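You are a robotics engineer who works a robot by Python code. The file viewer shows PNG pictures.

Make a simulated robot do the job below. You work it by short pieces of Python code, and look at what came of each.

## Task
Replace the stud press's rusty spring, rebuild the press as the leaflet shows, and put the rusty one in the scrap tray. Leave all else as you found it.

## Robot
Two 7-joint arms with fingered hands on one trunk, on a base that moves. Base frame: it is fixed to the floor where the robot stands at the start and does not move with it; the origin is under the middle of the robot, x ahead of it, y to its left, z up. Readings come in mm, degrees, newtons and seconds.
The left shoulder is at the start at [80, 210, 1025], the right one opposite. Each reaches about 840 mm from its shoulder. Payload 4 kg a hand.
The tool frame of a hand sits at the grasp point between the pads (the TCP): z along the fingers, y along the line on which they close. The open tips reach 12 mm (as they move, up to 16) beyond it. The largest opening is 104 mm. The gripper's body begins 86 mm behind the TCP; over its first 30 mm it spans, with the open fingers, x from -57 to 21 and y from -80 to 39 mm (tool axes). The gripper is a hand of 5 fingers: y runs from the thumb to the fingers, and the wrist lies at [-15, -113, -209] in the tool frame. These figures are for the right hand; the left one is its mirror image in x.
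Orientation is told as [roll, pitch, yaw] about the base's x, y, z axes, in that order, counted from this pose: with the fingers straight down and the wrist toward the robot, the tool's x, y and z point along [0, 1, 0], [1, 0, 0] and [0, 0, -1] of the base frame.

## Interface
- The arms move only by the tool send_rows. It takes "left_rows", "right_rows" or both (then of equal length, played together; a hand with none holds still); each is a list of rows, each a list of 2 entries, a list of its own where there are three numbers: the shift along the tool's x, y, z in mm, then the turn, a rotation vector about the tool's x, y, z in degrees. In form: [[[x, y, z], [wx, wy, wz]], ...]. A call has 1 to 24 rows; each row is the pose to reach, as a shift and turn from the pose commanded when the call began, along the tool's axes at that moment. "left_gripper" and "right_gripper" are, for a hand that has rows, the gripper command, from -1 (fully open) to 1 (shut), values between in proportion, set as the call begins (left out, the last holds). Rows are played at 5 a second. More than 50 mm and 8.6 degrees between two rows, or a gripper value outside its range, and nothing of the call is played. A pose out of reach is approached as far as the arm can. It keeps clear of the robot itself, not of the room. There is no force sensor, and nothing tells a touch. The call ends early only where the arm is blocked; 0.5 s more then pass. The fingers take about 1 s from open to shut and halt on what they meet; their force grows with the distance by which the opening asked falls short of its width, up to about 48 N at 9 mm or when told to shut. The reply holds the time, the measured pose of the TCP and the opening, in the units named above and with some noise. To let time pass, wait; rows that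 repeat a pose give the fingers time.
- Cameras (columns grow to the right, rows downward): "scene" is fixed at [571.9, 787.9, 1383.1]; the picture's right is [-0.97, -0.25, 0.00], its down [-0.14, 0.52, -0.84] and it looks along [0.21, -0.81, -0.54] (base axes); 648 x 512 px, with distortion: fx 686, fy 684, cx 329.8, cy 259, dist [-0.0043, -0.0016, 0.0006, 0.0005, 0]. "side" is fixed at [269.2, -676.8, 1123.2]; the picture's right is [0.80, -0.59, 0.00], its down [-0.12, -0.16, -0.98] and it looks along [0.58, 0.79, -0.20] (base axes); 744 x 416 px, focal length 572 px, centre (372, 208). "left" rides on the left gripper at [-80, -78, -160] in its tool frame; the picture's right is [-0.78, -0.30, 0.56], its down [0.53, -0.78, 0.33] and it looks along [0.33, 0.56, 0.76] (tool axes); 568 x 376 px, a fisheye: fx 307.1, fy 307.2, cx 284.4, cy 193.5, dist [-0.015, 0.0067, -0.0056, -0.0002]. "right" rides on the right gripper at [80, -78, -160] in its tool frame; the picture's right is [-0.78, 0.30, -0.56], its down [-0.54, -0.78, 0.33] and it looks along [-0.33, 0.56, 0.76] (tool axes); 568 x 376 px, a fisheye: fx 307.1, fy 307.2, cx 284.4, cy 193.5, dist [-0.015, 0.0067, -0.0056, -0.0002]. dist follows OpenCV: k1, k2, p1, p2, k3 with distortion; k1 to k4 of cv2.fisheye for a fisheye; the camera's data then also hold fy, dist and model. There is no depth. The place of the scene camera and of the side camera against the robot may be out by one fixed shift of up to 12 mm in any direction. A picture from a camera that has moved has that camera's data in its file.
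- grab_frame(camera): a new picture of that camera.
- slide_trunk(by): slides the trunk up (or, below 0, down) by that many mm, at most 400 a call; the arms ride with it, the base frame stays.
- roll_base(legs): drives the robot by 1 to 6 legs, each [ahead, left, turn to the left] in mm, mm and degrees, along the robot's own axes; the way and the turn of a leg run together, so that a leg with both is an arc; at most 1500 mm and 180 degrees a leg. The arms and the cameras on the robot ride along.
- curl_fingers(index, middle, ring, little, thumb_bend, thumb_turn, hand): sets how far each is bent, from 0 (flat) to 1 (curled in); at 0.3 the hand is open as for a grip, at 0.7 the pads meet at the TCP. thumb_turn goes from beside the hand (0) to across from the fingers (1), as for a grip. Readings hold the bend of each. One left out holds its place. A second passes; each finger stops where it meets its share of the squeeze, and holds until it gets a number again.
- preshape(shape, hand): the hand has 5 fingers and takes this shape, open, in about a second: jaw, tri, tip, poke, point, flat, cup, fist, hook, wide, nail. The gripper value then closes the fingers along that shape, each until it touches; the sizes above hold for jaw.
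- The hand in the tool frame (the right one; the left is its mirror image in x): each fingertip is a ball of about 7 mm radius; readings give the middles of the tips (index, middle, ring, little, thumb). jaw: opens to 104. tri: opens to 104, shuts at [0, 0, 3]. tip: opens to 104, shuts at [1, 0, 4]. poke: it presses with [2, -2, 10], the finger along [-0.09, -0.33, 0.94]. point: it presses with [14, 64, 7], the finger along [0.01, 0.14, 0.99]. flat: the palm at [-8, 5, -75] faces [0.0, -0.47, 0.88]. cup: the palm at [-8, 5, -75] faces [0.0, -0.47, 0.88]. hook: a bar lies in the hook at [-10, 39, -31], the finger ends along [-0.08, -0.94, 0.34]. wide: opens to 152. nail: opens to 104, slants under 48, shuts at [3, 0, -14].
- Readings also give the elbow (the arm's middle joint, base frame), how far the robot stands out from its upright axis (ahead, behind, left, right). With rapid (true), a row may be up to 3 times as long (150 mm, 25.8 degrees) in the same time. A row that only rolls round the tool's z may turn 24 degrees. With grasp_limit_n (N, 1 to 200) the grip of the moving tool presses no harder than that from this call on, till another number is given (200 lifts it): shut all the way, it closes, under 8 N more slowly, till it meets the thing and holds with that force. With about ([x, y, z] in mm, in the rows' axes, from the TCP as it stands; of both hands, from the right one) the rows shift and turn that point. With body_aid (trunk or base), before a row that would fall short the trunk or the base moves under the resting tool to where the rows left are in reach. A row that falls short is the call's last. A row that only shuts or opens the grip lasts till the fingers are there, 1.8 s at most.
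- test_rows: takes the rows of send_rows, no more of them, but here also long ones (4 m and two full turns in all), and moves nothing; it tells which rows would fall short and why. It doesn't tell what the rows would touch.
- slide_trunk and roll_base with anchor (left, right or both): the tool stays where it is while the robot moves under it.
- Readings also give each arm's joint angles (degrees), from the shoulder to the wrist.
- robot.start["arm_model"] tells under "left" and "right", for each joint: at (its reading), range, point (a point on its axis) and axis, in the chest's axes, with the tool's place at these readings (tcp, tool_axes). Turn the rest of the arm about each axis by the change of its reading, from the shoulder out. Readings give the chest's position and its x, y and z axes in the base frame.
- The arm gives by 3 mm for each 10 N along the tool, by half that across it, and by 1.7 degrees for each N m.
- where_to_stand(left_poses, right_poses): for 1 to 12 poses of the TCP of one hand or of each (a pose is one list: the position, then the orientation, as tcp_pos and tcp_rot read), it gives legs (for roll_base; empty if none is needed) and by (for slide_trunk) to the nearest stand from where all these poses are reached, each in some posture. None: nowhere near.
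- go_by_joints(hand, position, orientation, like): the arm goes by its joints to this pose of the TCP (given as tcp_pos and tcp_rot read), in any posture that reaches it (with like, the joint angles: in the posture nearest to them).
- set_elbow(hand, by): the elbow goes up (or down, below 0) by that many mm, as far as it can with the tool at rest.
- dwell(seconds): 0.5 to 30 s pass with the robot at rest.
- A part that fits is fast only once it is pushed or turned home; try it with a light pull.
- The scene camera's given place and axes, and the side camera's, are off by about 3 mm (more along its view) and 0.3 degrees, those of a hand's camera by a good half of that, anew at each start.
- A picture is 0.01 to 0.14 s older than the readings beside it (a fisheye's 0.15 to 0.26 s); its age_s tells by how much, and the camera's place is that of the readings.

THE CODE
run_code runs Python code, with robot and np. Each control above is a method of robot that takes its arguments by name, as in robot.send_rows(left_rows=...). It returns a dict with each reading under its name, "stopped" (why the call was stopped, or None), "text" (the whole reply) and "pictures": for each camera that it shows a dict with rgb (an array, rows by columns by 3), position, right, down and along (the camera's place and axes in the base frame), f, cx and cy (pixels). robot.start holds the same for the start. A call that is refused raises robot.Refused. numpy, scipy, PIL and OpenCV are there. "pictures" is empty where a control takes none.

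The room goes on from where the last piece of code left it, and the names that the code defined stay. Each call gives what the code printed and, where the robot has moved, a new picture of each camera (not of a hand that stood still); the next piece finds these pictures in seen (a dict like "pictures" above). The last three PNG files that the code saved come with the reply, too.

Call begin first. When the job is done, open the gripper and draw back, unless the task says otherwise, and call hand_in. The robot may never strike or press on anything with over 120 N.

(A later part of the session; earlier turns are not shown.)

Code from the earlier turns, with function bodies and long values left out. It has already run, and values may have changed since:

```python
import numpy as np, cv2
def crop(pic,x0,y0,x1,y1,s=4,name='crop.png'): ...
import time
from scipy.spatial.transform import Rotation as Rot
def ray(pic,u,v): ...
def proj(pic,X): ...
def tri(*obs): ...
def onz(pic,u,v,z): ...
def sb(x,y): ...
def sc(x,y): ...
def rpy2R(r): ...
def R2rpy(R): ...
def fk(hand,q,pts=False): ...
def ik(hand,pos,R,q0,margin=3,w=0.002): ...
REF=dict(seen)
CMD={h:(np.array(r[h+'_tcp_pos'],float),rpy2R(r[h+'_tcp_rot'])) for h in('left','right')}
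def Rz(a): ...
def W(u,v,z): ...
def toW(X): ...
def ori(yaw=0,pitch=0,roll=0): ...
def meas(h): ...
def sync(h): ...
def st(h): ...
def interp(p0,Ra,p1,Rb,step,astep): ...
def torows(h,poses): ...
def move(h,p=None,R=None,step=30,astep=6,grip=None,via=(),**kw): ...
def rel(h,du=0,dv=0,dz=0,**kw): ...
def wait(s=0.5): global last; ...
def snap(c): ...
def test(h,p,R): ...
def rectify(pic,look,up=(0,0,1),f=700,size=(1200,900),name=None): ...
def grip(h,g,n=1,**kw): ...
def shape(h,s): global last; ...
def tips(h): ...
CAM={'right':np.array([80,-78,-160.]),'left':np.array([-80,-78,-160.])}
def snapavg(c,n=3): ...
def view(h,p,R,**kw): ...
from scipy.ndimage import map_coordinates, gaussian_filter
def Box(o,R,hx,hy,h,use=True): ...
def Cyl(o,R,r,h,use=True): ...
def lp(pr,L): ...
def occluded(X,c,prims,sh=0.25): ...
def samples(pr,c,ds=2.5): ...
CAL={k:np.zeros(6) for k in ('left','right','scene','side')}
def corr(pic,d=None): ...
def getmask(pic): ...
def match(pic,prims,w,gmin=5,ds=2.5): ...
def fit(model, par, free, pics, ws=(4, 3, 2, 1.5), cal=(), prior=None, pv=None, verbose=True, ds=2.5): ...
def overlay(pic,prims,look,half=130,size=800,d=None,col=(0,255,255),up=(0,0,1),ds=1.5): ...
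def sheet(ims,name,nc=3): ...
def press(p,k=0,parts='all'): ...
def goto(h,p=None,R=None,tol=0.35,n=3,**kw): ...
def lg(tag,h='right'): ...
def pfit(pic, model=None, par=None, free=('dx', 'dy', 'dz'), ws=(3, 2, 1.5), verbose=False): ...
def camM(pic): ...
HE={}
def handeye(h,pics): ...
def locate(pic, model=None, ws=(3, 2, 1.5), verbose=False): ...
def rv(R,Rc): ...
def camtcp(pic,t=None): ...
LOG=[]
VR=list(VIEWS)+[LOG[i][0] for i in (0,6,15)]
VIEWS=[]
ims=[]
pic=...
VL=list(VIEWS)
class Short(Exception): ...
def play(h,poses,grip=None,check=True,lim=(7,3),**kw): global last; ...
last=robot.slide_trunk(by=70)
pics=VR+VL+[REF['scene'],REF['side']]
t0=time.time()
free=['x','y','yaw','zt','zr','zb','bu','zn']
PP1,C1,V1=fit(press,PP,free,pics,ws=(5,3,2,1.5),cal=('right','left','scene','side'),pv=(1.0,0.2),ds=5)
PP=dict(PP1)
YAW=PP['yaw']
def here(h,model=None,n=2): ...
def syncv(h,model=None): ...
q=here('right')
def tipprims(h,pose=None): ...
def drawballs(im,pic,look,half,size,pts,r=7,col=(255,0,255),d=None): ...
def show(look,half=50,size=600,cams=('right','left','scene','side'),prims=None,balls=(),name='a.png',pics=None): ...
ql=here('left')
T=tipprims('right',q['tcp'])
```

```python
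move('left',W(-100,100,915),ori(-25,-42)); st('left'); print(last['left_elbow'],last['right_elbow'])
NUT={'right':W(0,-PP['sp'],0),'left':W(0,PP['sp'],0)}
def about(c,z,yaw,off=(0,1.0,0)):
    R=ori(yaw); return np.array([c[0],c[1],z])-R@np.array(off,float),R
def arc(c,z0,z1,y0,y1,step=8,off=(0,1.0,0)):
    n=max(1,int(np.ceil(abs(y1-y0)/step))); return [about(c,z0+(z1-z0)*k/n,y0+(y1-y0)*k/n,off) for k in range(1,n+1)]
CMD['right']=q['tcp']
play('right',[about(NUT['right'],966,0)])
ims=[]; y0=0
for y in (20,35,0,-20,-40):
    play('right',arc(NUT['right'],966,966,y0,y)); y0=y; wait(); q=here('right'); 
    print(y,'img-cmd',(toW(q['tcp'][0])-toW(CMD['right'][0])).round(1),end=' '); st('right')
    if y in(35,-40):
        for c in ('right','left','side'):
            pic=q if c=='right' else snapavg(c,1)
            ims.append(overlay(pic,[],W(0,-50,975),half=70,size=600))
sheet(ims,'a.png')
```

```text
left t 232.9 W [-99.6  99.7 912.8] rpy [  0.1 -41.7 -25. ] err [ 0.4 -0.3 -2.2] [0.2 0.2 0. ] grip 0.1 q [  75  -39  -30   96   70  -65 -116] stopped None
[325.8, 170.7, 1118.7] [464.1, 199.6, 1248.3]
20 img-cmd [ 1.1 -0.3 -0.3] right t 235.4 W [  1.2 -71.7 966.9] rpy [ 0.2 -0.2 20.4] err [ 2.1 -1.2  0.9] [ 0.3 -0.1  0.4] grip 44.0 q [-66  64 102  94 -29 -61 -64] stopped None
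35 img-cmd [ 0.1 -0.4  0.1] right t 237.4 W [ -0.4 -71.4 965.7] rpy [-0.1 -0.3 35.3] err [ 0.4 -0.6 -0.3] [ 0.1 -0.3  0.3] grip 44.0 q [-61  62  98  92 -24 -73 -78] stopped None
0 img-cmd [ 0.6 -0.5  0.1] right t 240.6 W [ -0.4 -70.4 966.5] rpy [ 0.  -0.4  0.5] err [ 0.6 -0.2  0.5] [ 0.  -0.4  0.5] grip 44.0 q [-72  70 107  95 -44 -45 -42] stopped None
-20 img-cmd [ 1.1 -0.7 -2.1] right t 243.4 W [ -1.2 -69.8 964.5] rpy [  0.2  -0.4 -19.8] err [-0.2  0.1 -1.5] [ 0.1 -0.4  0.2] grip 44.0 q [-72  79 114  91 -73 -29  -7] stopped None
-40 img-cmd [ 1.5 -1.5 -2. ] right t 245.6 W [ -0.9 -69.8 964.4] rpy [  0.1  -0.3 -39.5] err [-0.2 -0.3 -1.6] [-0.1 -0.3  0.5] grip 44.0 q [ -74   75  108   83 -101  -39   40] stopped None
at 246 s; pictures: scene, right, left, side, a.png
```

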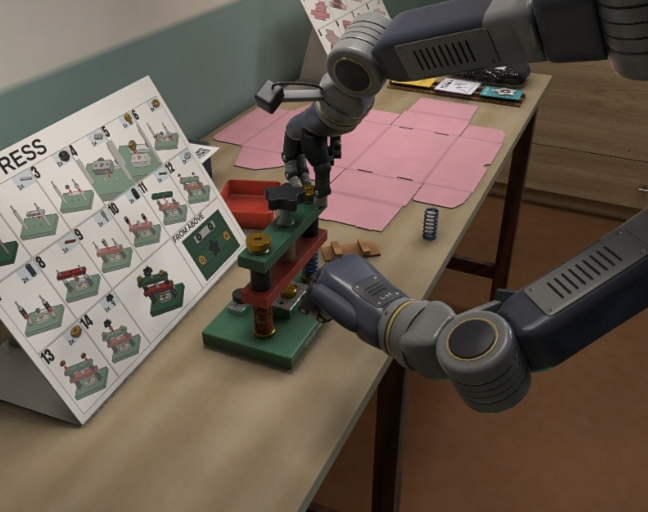

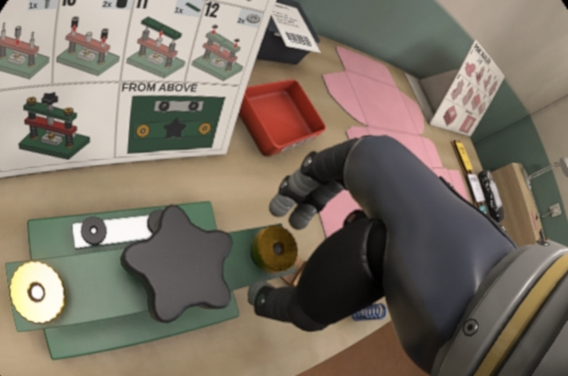

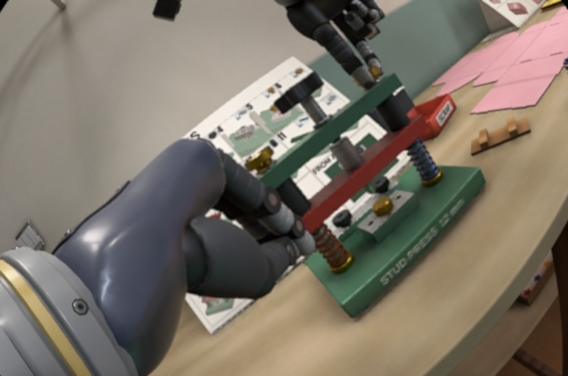

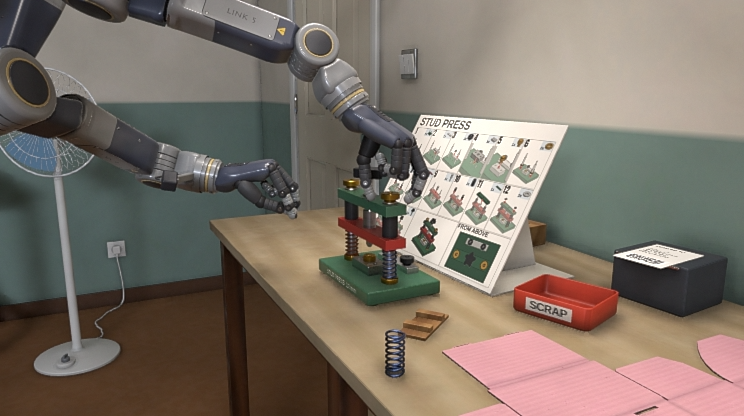

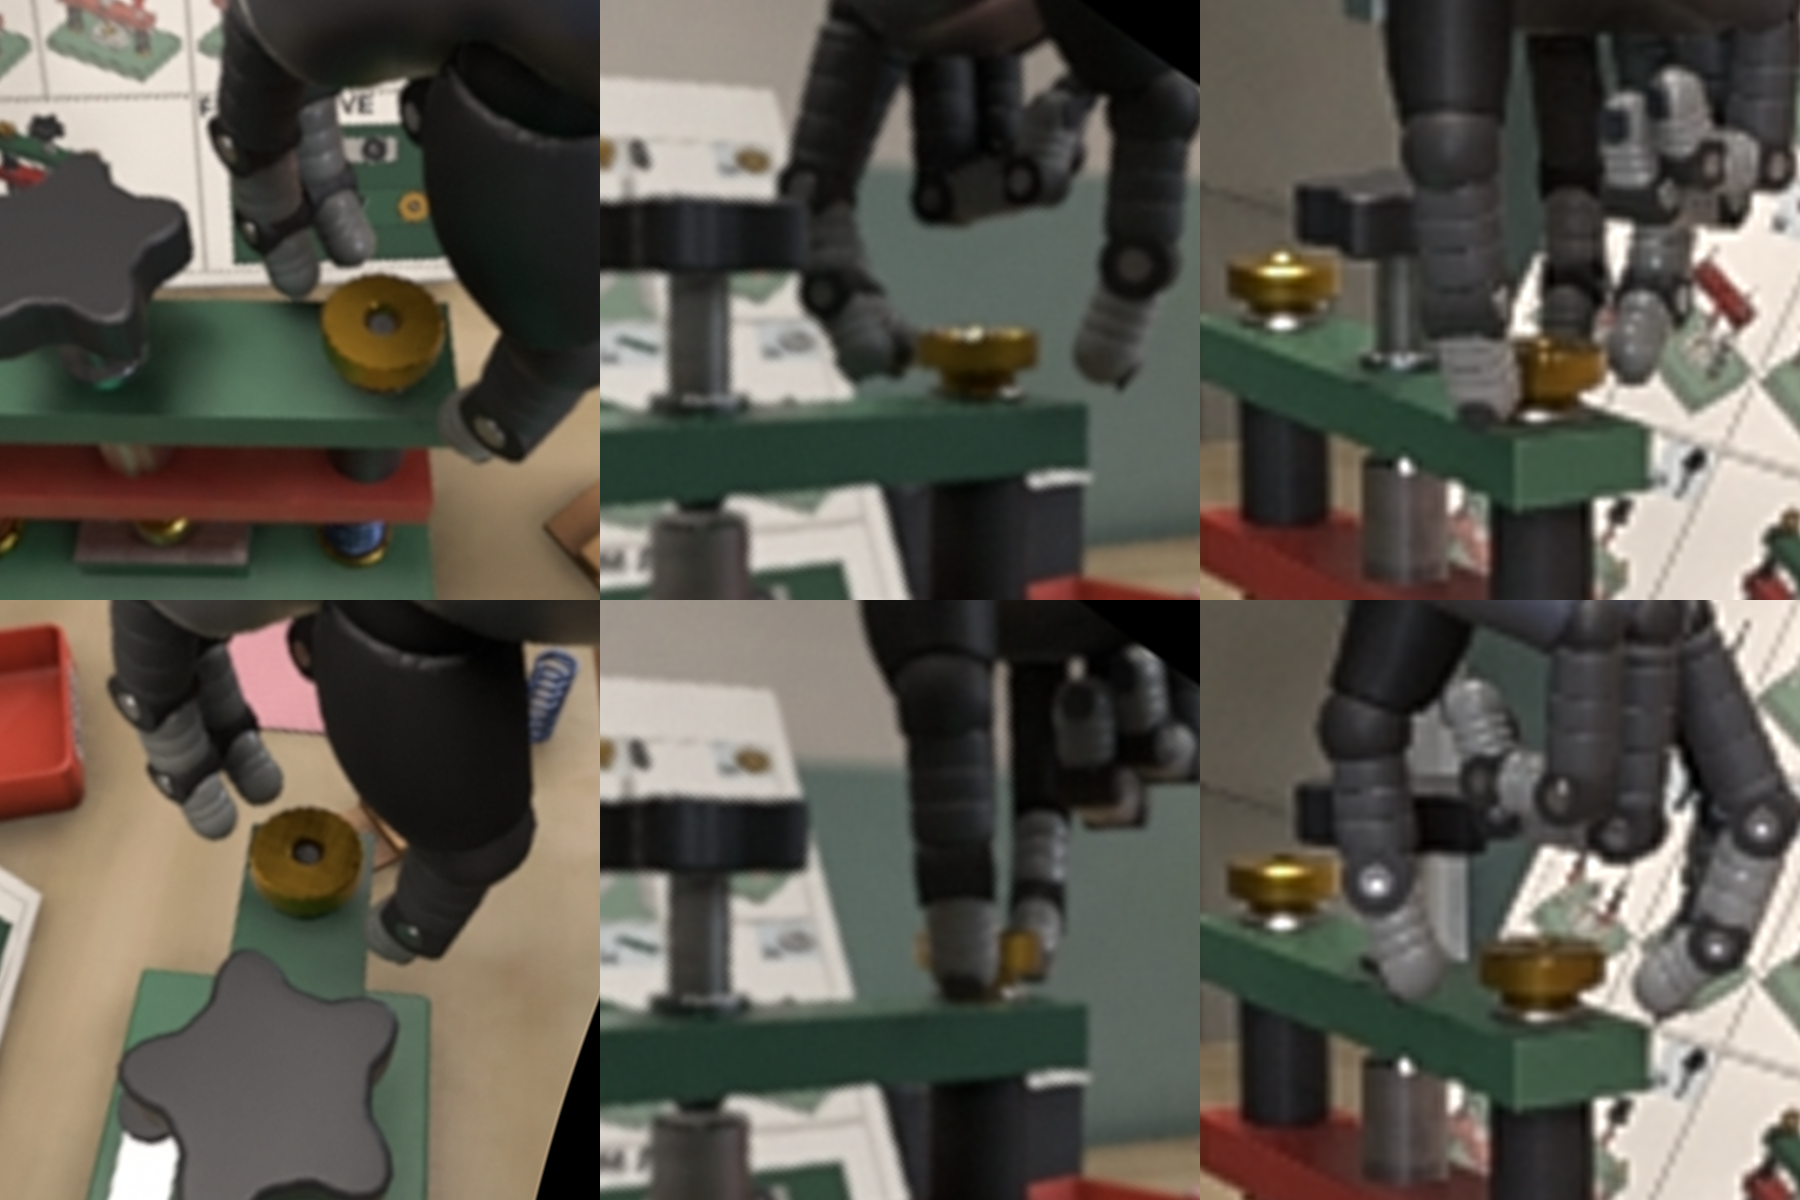

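```python
PP.update(dnR=0.,dnL=0.)
HAVE=dict(nutR=1,nutL=1,top=1,spR=1,spL=1,ram=1,sprL=1)
def press(p,k=0):
    R=Rz(p['yaw']); o=np.array([p['x'],p['y'],0]); at=lambda u,v,z:o+R@np.array([u,v,z])
    out=[Box(at(p['bu'],0,p['zb']-p['tb']),R,p['bw'],p['bl'],p['tb']),Box(at(0,0,p['zb']),R,18,32,14,False),Box(at(55,0,p['zb']),R,12,52,20,False)]
    if HAVE['top']: out+=[Box(at(0,0,p['zt']-p['tt']),R,p['pw'],p['pl'],p['tt']),Cyl(at(0,0,p['zt']),R,p['rk'],p['zk']-p['zt'],False),Cyl(at(0,0,p['zk']-1),R,26,16,False)]
    if HAVE['ram']: out+=[Box(at(0,0,p['zr']-p['tr']),R,p['pw'],p['pl'],p['tr']),Cyl(at(0,0,p['zr']),R,p['rp'],p['hp'])]
    for s,n in ((1,'L'),(-1,'R')):
        v=s*p['sp']
        if HAVE['nut'+n]: out+=[Cyl(at(0,v,p['zn']-p['hn']+p['dn'+n]),R,p['rn'],p['hn']),Cyl(at(0,v,p['zt']),R,10,p['zn']-p['hn']-p['zt']+p['dn'+n],False)]
        if HAVE['sp'+n]: out+=[Cyl(at(0,v,p['zr']),R,p['rs'],p['zt']-p['tt']-p['zr'])]
        out+=[Cyl(at(0,v,p['zb']),R,p['rc'],p['hc'])]
        if n=='R' or HAVE['sprL']: out+=[Cyl(at(0,v,p['zb']+p['hc']),R,11,p['zr']-p['tr']-p['zb']-p['hc'],False)]
    return out
def basecheck(cams=('scene','side'),free=('x','y','yaw')):
    pics=[snapavg(c,2) for c in cams]
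    p,_,_=fit(press,PP,list(free),pics,ws=(3,2,1.5),verbose=False,ds=4)
    print('press shift',(Rz(YAW).T@[p['x']-PP['x'],p['y']-PP['y'],0])[:2].round(2),'yaw',round(p['yaw']-PP['yaw'],2),{k:round(p[k],2) for k in free[3:]})
    return p
basecheck()
CMD['right']=here('right')['tcp']
play('right',[about(NUT['right'],966,-40)]); 
grip('right',1,grasp_limit_n=20); wait(); tips('right'); st('right')
q0=here('right'); print(toW(q0['tcp'][0]))
basecheck()
play('right',arc(NUT['right'],966,966,-40,-15,step=4)); wait(); tips('right'); st('right')
q1=here('right'); print(toW(q1['tcp'][0]))
basecheck()
sheet([overlay(q,[],W(0,-70,962),half=40,size=700) for q in (q0,q1)],'a.png')
```

```text
press shift [0.45 0.32] yaw 0.01 {}
tri 24.2 [0.6, 0.62, 1.0, 1.0, 0.61, 1.0] [[8.9, 20.8, 3.8], [-9.1, 18.1, 3.8], [-23.1, -6.1, -63.0], [-36.1, -6.4, -68.7], [-0.2, -17.1, 2.8]]
right t 252.8 W [ -2.8 -68.7 966.6] rpy [  0.1   0.2 -40.3] err [-2.1  0.8  0.6] [ 0.2  0.1 -0.3] grip 24.2 q [ -74   76  108   83 -102  -40   41] stopped None
[ -1.73 -69.49 965.95]
press shift [0.42 0.37] yaw 0.02 {}
tri 21.9 [0.6, 0.62, 1.0, 1.0, 0.62, 1.0] [[8.8, 19.8, 3.8], [-9.1, 17.3, 4.4], [-24.5, -4.8, -65.5], [-37.3, -5.8, -69.7], [0.0, -17.9, 1.8]]
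right t 256.4 W [ -1.3 -71.9 966.5] rpy [ -0.1   0.  -15.1] err [-0.3 -2.   0.5] [-0.1  0.  -0.1] grip 21.9 q [-70  82 117  92 -66 -27 -21] stopped None
[ -1.33 -70.77 965.46]
press shift [0.4  0.36] yaw 0.01 {}
at 257 s; pictures: scene, right, side, a.png
```

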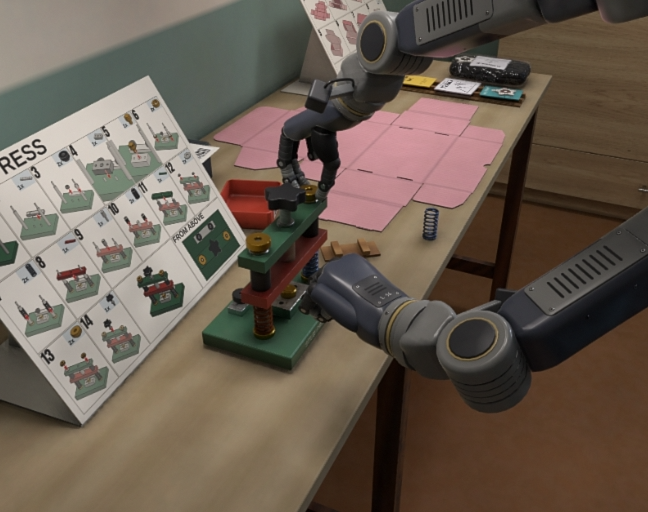

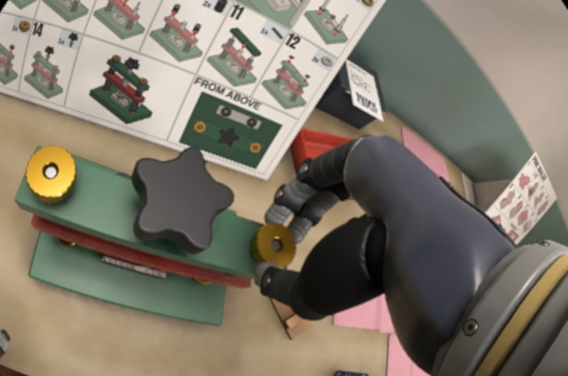

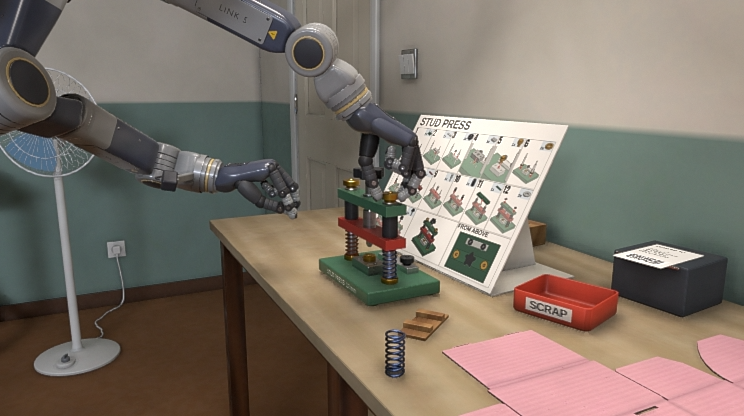

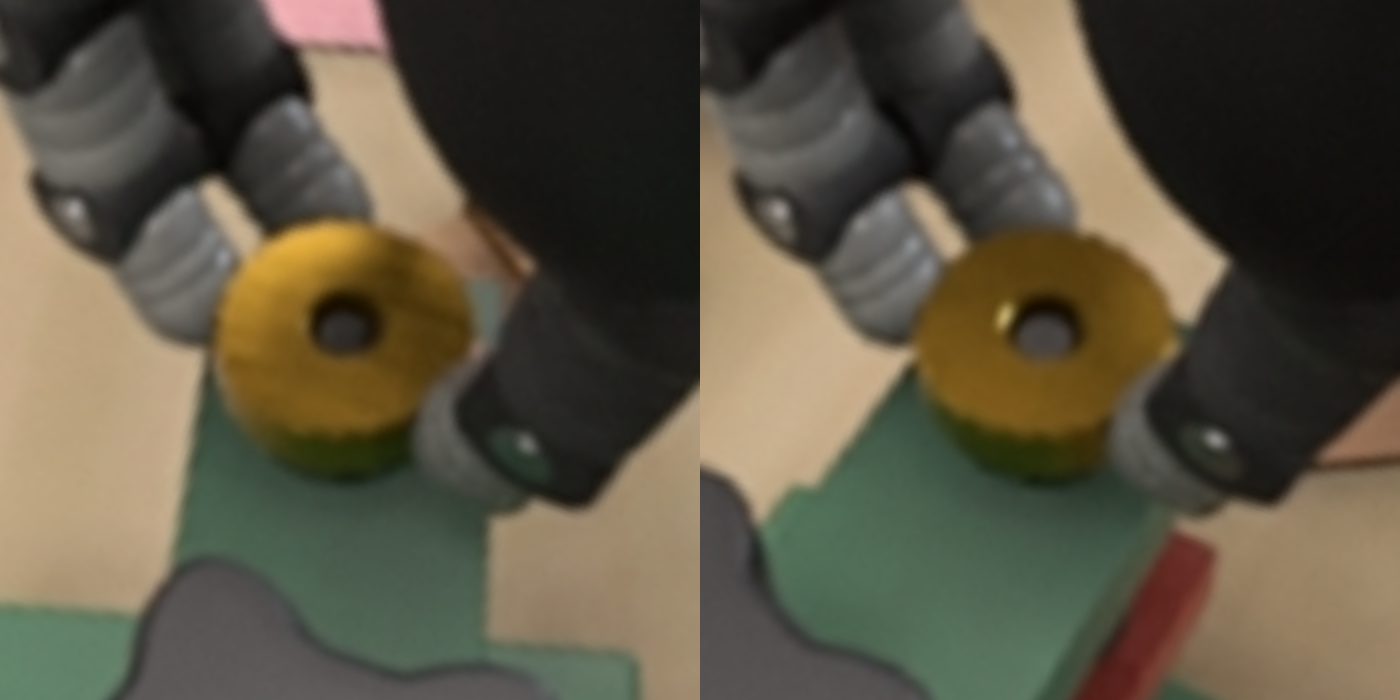

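```python
def topview(pic,c,half=18,n=240,enh=False,d=None):
    q=corr(pic,d); g=np.linspace(half,-half,n); V,U=np.meshgrid(g,g)
    X=np.array(c)+np.c_[U.ravel(),V.ravel(),0*U.ravel()]@Rz(YAW).T
    uv=proj(q,X).astype(np.float32)
    im=cv2.remap(pic['rgb'].astype(np.float32),uv[:,0].reshape(n,n),uv[:,1].reshape(n,n),cv2.INTER_CUBIC)
    if enh:
        gr=np.log(im.mean(2).clip(1)); s=n/(2*half); m=((np.hypot(U,V)<12.5)&(np.hypot(U,V)>5.8)).astype(float)
        bg=gaussian_filter(gr*m,1.2*s)/np.maximum(gaussian_filter(m,1.2*s),1e-6); hp=(gr-bg)*m
        im=np.repeat((128+hp*2500)[...,None],3,2)
    return im.clip(0,255).astype(np.uint8)
play('right',arc(NUT['right'],966,966,-15,35,step=6)); wait(); tips('right'); st('right')
q2=here('right',n=4)
grip('right',0.15); play('right',arc(NUT['right'],966,966,35,-40,step=8)); wait(); st('right')
q3=here('right',n=4); ql=here('left')
basecheck(free=('x','y','yaw','dnR','dnL'))
c=W(0,-70.2,PP['zn'])
sheet([topview(q,c,n=400) for q in (q0,q1,q2,q3)]+[topview(q,c,n=400,enh=True) for q in (q0,q1,q2,q3)],'a.png',4)
p,_,_=fit(press,PP,['dnR','dnL'],[q3,ql],ws=(3,2,1.5))
```

```text
tri 22.2 [0.6, 0.62, 1.0, 1.0, 0.62, 1.0] [[7.8, 20.5, 3.8], [-9.3, 18.0, 2.9], [-24.5, -4.8, -65.5], [-37.3, -5.8, -69.7], [-0.1, -17.9, 2.3]]
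right t 262.1 W [  0.3 -72.2 966.6] rpy [-0.2 -0.2 35. ] err [ 1.1 -1.4  0.6] [-0.  -0.3 -0. ] grip 22.2 q [-61  65 101  92 -27 -71 -81] stopped None
right t 267.6 W [  0.1 -68.9 968.1] rpy [  0.1   0.2 -40.3] err [0.9 0.7 2.1] [ 0.2  0.1 -0.3] grip 44.3 q [ -72   78  111   83 -106  -37   43] stopped None
press shift [0.42 0.36] yaw 0.02 {'dnR': np.float64(0.46), 'dnL': np.float64(0.34)}
rms [(251, 0.24), (678, 0.36)]
{'dnR': 0.16, 'dnL': -0.08}
at 269 s; pictures: scene, right, side, a.png
```

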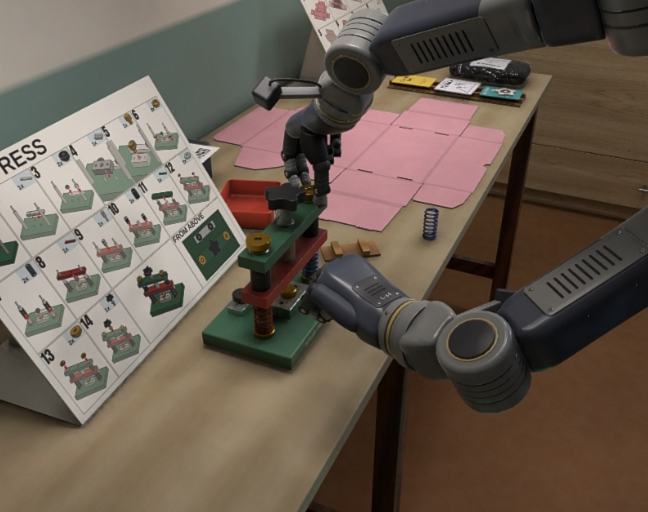

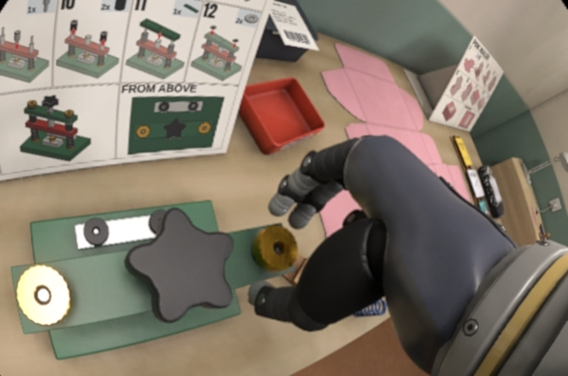

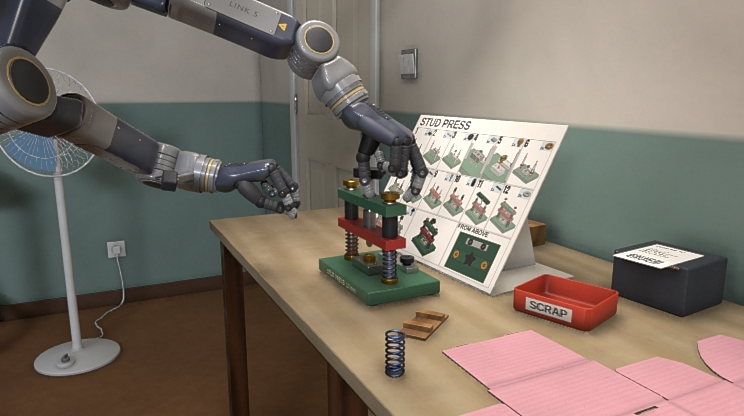

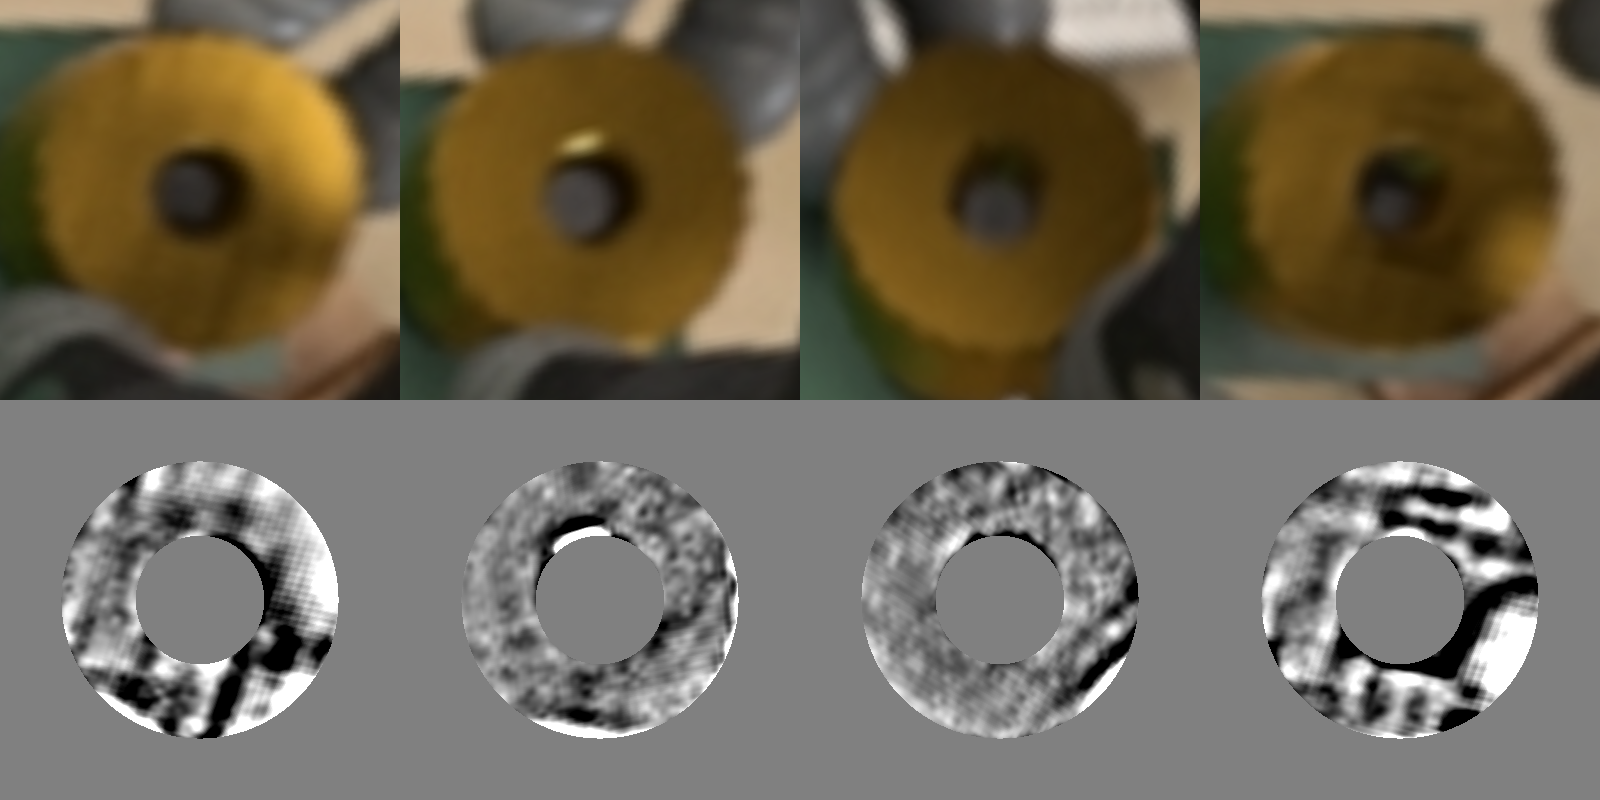

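```python
OBS={'right':'left','left':'right'}
TURN={'right':75.,'left':0.}
def nuth(h,q=None):
    n='dnR' if h=='right' else 'dnL'
    pics=[here(OBS[h]),snapavg('side',2),snapavg('scene',2)]
    if q is not None: pics.append(q)
    p,_,_=fit(press,PP,[n],pics,ws=(2.5,1.5),verbose=False,ds=3); PP[n]=p[n]; return p[n]
def stroke(h,ya,yb,dz=0.,force=20,gopen=0.15):
    n='dnR' if h=='right' else 'dnL'; z=966+PP[n]
    play(h,[about(NUT[h],z,ya)]); grip(h,1,grasp_limit_n=force); w0=last[h+'_grip_width']
    play(h,arc(NUT[h],z,z+dz,ya,yb,step=6)); w1=last[h+'_grip_width']
    grip(h,gopen); play(h,arc(NUT[h],z+dz,z+dz,yb,ya,step=8)); wait()
    TURN[h]+=yb-ya
    q=here(h,n=3); e=toW(q['tcp'][0])-toW(CMD[h][0])
    if np.linalg.norm(e)>1.2: CMD[h]=(CMD[h][0]+0.6*(q['tcp'][0]-CMD[h][0]),CMD[h][1])
    d=nuth(h)
    print('turned',TURN[h],'rise %.2f'%d,'w',w0,w1,'err',e.round(1))
    return q
ims=[]
for i in range(4):
    q=stroke('right',-40,35,dz=0.3); ims.append(topview(q,W(0,-70.2,PP['zn']+PP['dnR']),n=400))
basecheck()
sheet(ims,'b.png',4)
show(W(0,-70,962),half=35,size=600,pics=dict(right=q,left=here('left')))
```

```text
turned 150.0 rise 0.78 w 23.2 22.1 err [-0.2 -0.6  0.8]
turned 225.0 rise 1.02 w 21.8 20.3 err [-0.3  0.3  3.4]
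turned 300.0 rise 1.14 w 19.7 20.4 err [ 0.1 -0.1 -0.9]
turned 375.0 rise 1.32 w 20.7 19.2 err [ 0.2  0.9 -0.5]
press shift [0.48 0.36] yaw 0.05 {}
at 323 s; pictures: scene, side, b.png, a.png
```

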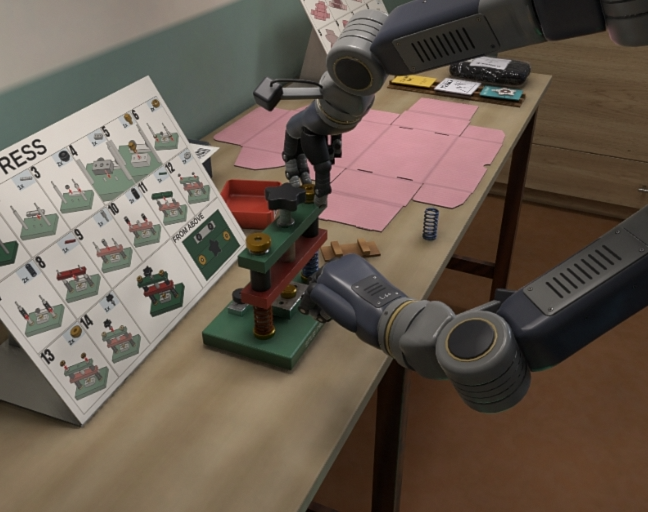

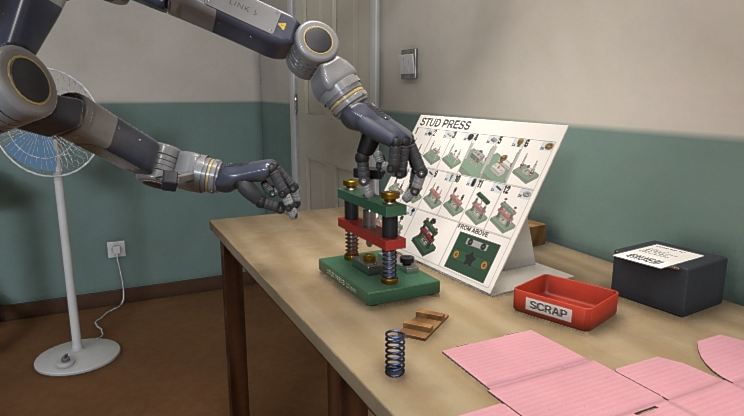

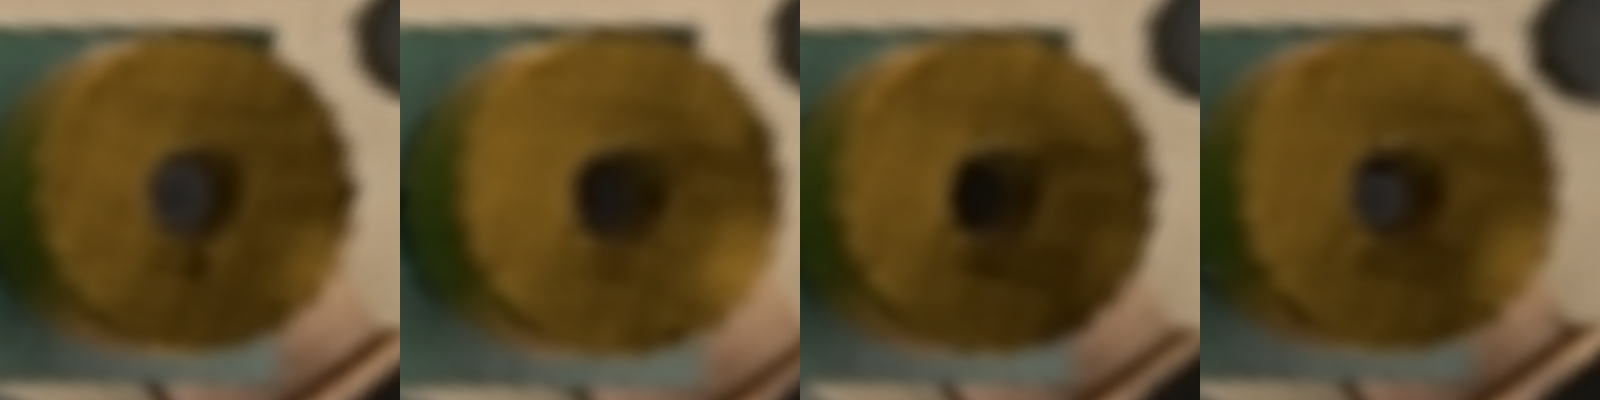

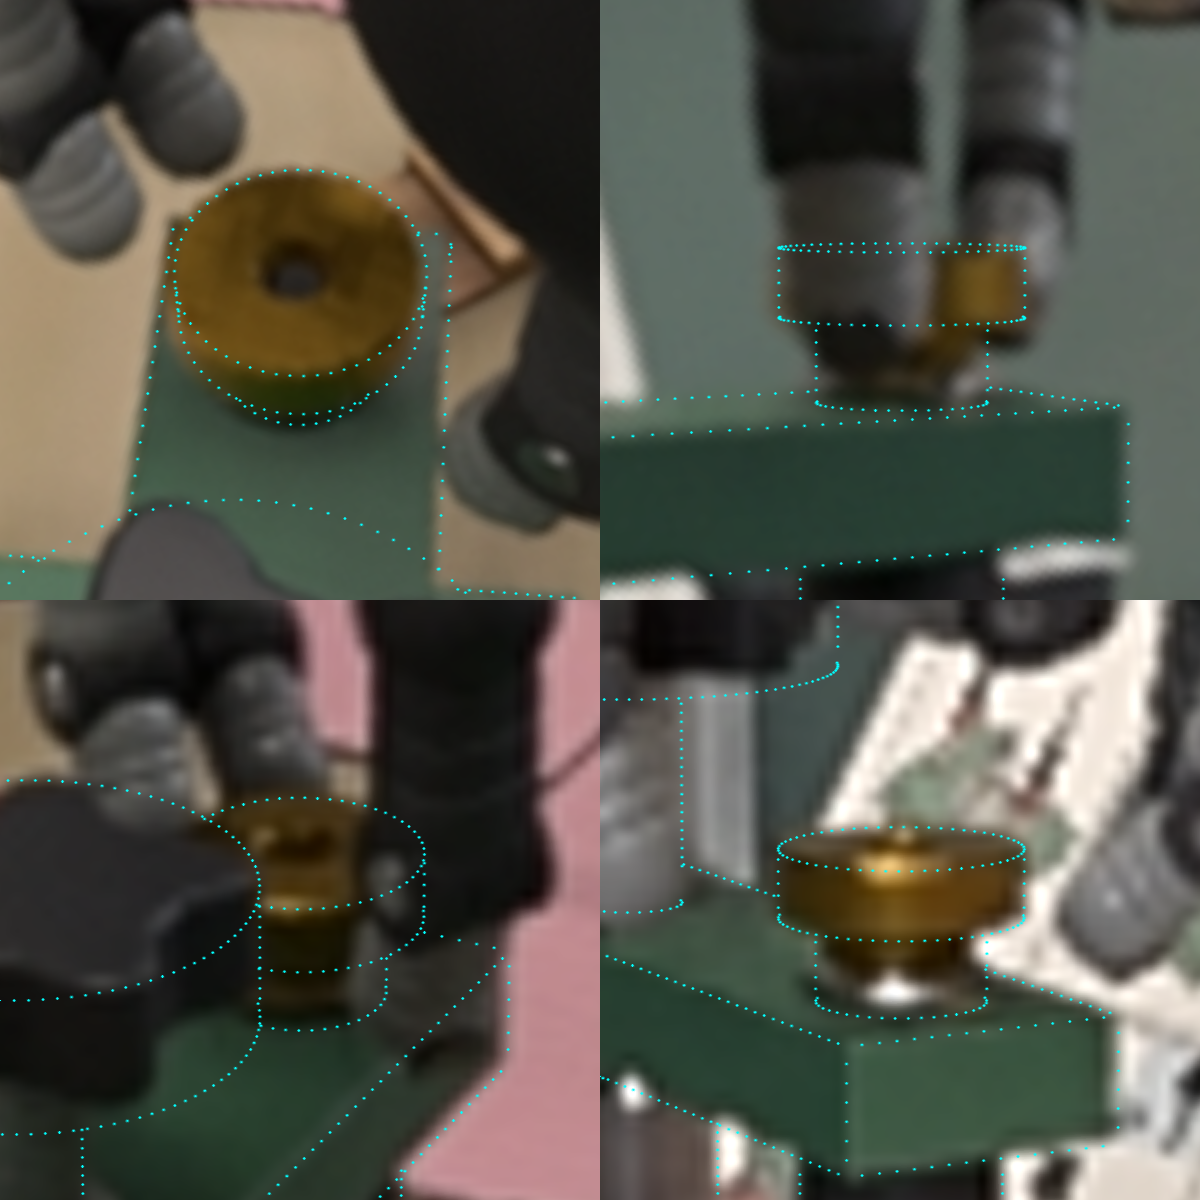

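```python
def settle(h,p=None,R=None,tol=0.8,n=4,model=None,verbose=False):
    p=CMD[h][0].copy() if p is None else p; R=CMD[h][1] if R is None else R
    for i in range(n):
        wait(0.5); q=here(h,model); e=q['tcp'][0]-p; a=np.degrees(Rot.from_matrix(q['tcp'][1]@R.T).magnitude())
        if verbose: print('  settle',(Rz(YAW).T@e).round(2),round(a,2))
        if (np.linalg.norm(e)<tol and a<0.5) or i==n-1: break
        if np.linalg.norm(e)>6: raise Short('settle error %s'%e)
        CMD[h]=(p+0.8*e,q['tcp'][1]); play(h,[(p,R)])
    q['err']=Rz(YAW).T@e
    return q
def stroke(h,ya,yb,dz=0.,force=12,gopen=0.18,z0=965.5):
    n='dnR' if h=='right' else 'dnL'; z=z0+PP[n]
    play(h,[about(NUT[h],z,ya)]); q=settle(h)
    grip(h,1,grasp_limit_n=force); w0=last[h+'_grip_width']
    play(h,arc(NUT[h],z,z+dz,ya,yb,step=6)); w1=last[h+'_grip_width']; wait(); q1=here(h); e1=toW(q1['tcp'][0])-toW(CMD[h][0])
    grip(h,gopen); wait(); TURN[h]+=yb-ya
    d=nuth(h)
    play(h,arc(NUT[h],z+dz,z+dz,yb,ya,step=8))
    print('turned',TURN[h],'rise %.2f'%d,'w',w0,w1,'err0',q['err'].round(1),'err1',e1.round(1))
    return q1
for i in range(6):
    q=stroke('right',-42,38,dz=0.3)
basecheck()
show(W(0,-70,962),half=35,size=600,pics=dict(right=q,left=here('left')))
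```

```text
turned 455.0 rise 1.49 w 23.0 22.3 err0 [-0.4 -0.4 -0.5] err1 [ 0.4 -0.2 -0.2]
turned 535.0 rise 1.61 w 23.0 23.0 err0 [0.3 0.7 0.7] err1 [-1.2  0.1  1. ]
turned 615.0 rise 1.93 w 22.6 21.1 err0 [-0.3  0.3 -0.2] err1 [-0.1  0.7  0.7]
turned 695.0 rise 2.16 w 25.1 22.9 err0 [ 0.8  1.6 -3.7] err1 [-1.5  2.  -4.5]
turned 775.0 rise 2.47 w 23.2 22.5 err0 [-0.2 -1.3  4.6] err1 [ 0.8 -0.6  1.5]
turned 855.0 rise 2.85 w 21.8 21.8 err0 [ 0.3 -0.4  0.2] err1 [0.9 1.  0.8]
press shift [0.4  0.36] yaw 0.02 {}
at 427 s; pictures: scene, side, a.png
```

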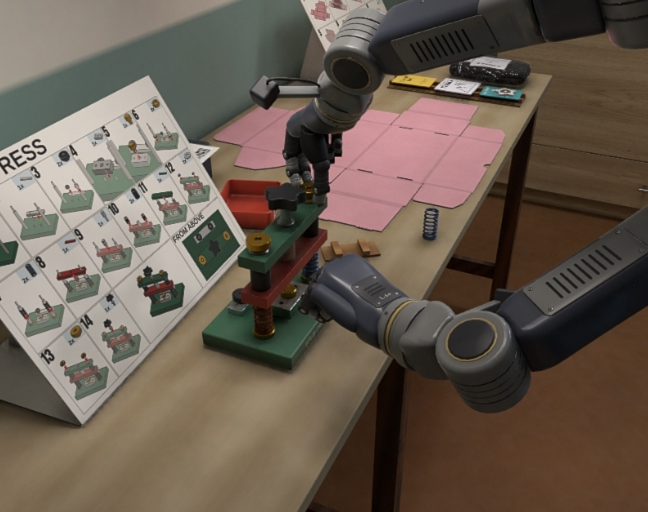

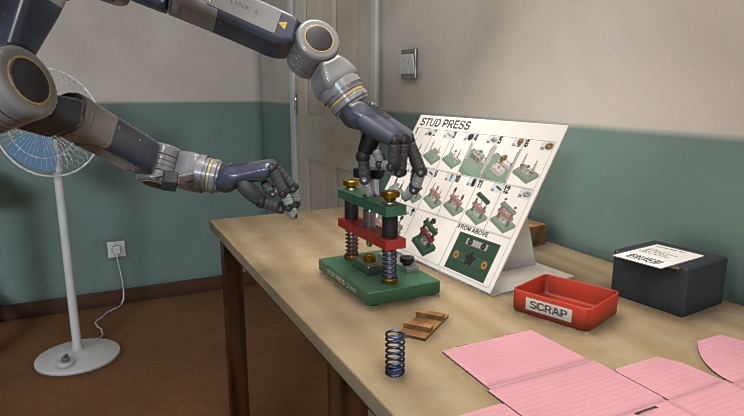

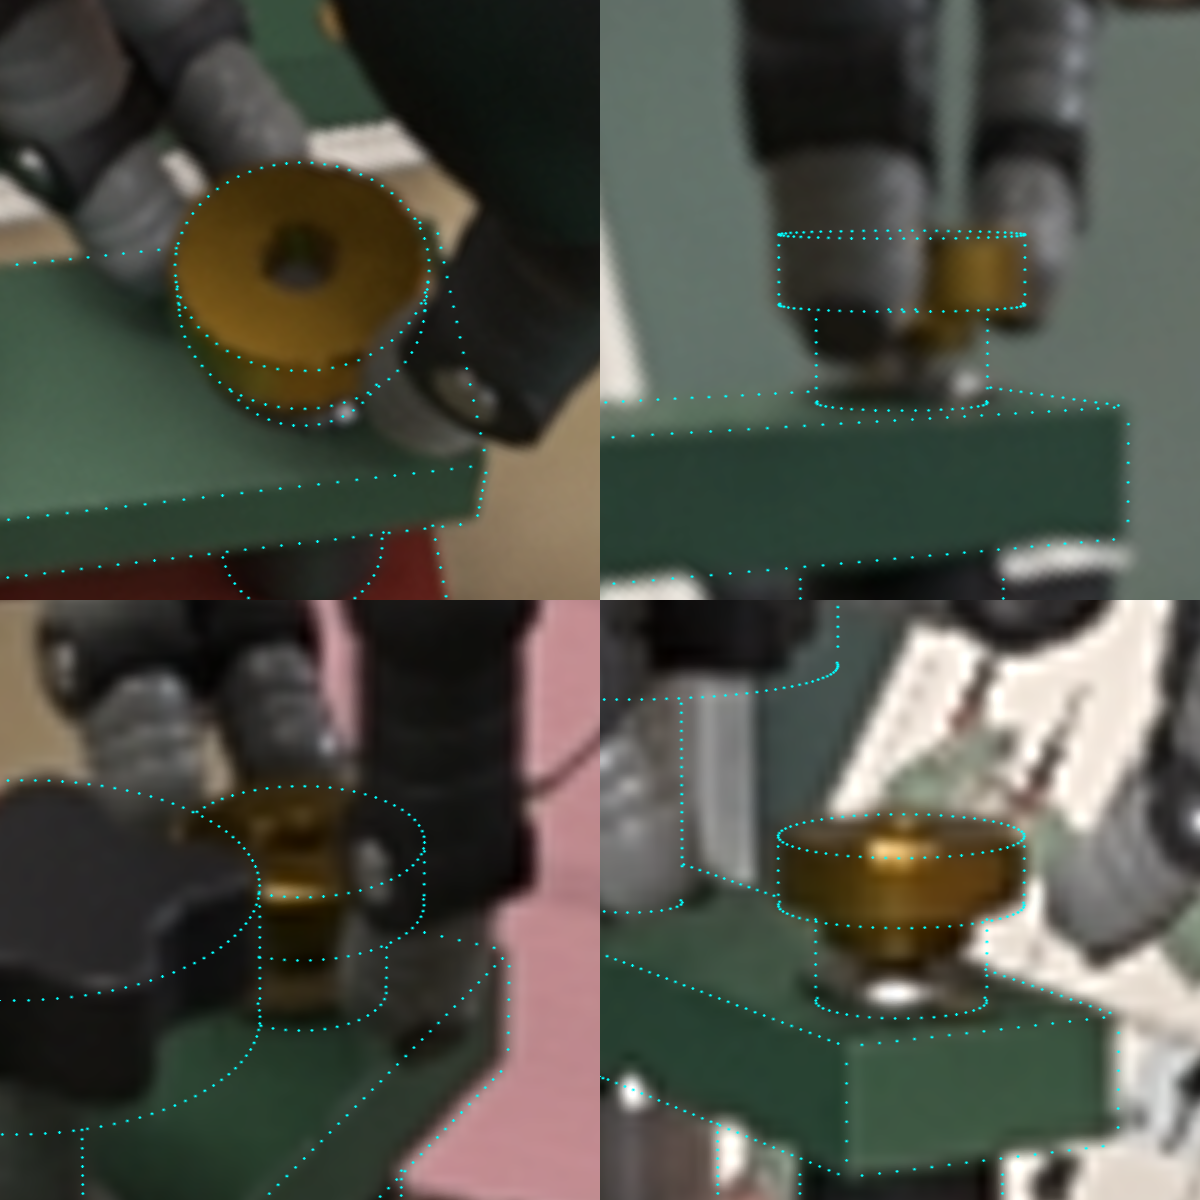

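```python
def readpose(h):
    pic=snap(h); pic['cam']=h; pc,_=camtcp(pic); m,R=meas(h); return (pc+m)/2,R
def rsettle(h,p=None,R=None,tol=1.0,n=3,gain=0.7):
    p=CMD[h][0].copy() if p is None else p; R=CMD[h][1] if R is None else R
    for i in range(n):
        wait(0.5); m,Rm=readpose(h); e=m-p; a=np.degrees(Rot.from_matrix(Rm@R.T).magnitude())
        if (np.linalg.norm(e)<tol and a<0.5) or i==n-1: break
        if np.linalg.norm(e)>8: raise Short('settle error %s'%e)
        CMD[h]=(p+gain*e,Rm); play(h,[(p,R)])
    return Rz(YAW).T@e
OBSPIC={}
def obs(h,refresh=False):
    "observer camera that stands still: keep its fitted pose"
    if refresh or h not in OBSPIC:
        pic=snapavg(h,3); locate(pic); OBSPIC[h]=pic; pic['fix']=corr(pic,pic['d']-CAL[h])
    pic=snapavg(h,2); f=OBSPIC[h]['fix']
    for k in ('position','right','down','along'): pic[k]=f[k]
    return pic
def nuth(h):
    n='dnR' if h=='right' else 'dnL'
    pics=[obs(OBS[h]),snapavg('side',2)]
    def m(p,k): return [(a,o,R,s,u and abs(s[0]-PP['rn'])<1e-6) for a,o,R,s,u in press(p)]
    p,_,_=fit(m,PP,[n],pics,ws=(2.5,1.5),verbose=False,ds=2); PP[n]=p[n]; return p[n]
def stroke(h,ya,yb,dz=0.,force=12,gopen=0.18,z0=965.3,measure=True):
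    n='dnR' if h=='right' else 'dnL'; z=z0+PP[n]
    play(h,[about(NUT[h],z,ya)]); e0=rsettle(h)
    grip(h,1,grasp_limit_n=force); w0=last[h+'_grip_width']
    play(h,arc(NUT[h],z,z+dz,ya,yb,step=6)); w1=last[h+'_grip_width']; e1=toW(meas(h)[0])-toW(CMD[h][0])
    grip(h,gopen); wait(); TURN[h]+=yb-ya
    d=nuth(h)
    play(h,arc(NUT[h],z+dz,z+dz,yb,ya,step=8))
    print('turned',TURN[h],'rise %.2f'%d,'w',w0,w1,'err0',e0.round(1),'err1',e1.round(1))
    return d
_=obs('left',True); print(OBSPIC['left']['d']-CAL['left'])
H=[PP['dnR']]
for i in range(12):
    H.append(stroke('right',-45,40,dz=0.3))
    if len(H)>3 and H[-1]-H[-4]<0.3: break
basecheck()
show(W(0,-70,962),half=35,size=600,pics=dict(left=obs('left')))
```

```text
[-0.01  0.52  1.01 -0.07 -0.02 -0.16]
turned 940.0 rise 2.96 w 23.1 22.1 err0 [-0.6  0.8  0.1] err1 [-0.1  0.3  0.2]
turned 1025.0 rise 3.26 w 25.2 22.0 err0 [-0.5  0.1 -0.3] err1 [ 1.1 -0.8  0.3]
turned 1110.0 rise 3.43 w 19.6 19.3 err0 [-0.  -0.6 -0. ] err1 [ 0.8  0.6 -1.3]
turned 1195.0 rise 3.81 w 24.1 20.4 err0 [ 1.3  0.  -0.3] err1 [0.2 2.4 0.5]
turned 1280.0 rise 4.09 w 21.0 20.9 err0 [ 0.6 -0.2 -0. ] err1 [ 1.1  1.1 -0.4]
turned 1365.0 rise 4.33 w 24.1 20.8 err0 [-0.4 -0.3 -0.4] err1 [-0.2  1.  -0.7]
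turned 1450.0 rise 4.65 w 24.3 22.7 err0 [ 0.1 -0.1 -0.9] err1 [-0.2  0.9 -1.4]
turned 1535.0 rise 4.75 w 23.1 21.4 err0 [ 0.4 -0.9  0.2] err1 [ 1.9 -0.3  0.4]
turned 1620.0 rise 4.69 w 21.0 21.3 err0 [-0.3  0.2  1. ] err1 [0.6 1.1 1.3]
turned 1705.0 rise 4.71 w 23.2 22.3 err0 [0.5 0.  0.4] err1 [0.5 1.5 0.9]
press shift [0.41 0.32] yaw 0.03 {}
at 566 s; pictures: scene, right, side, a.png
```

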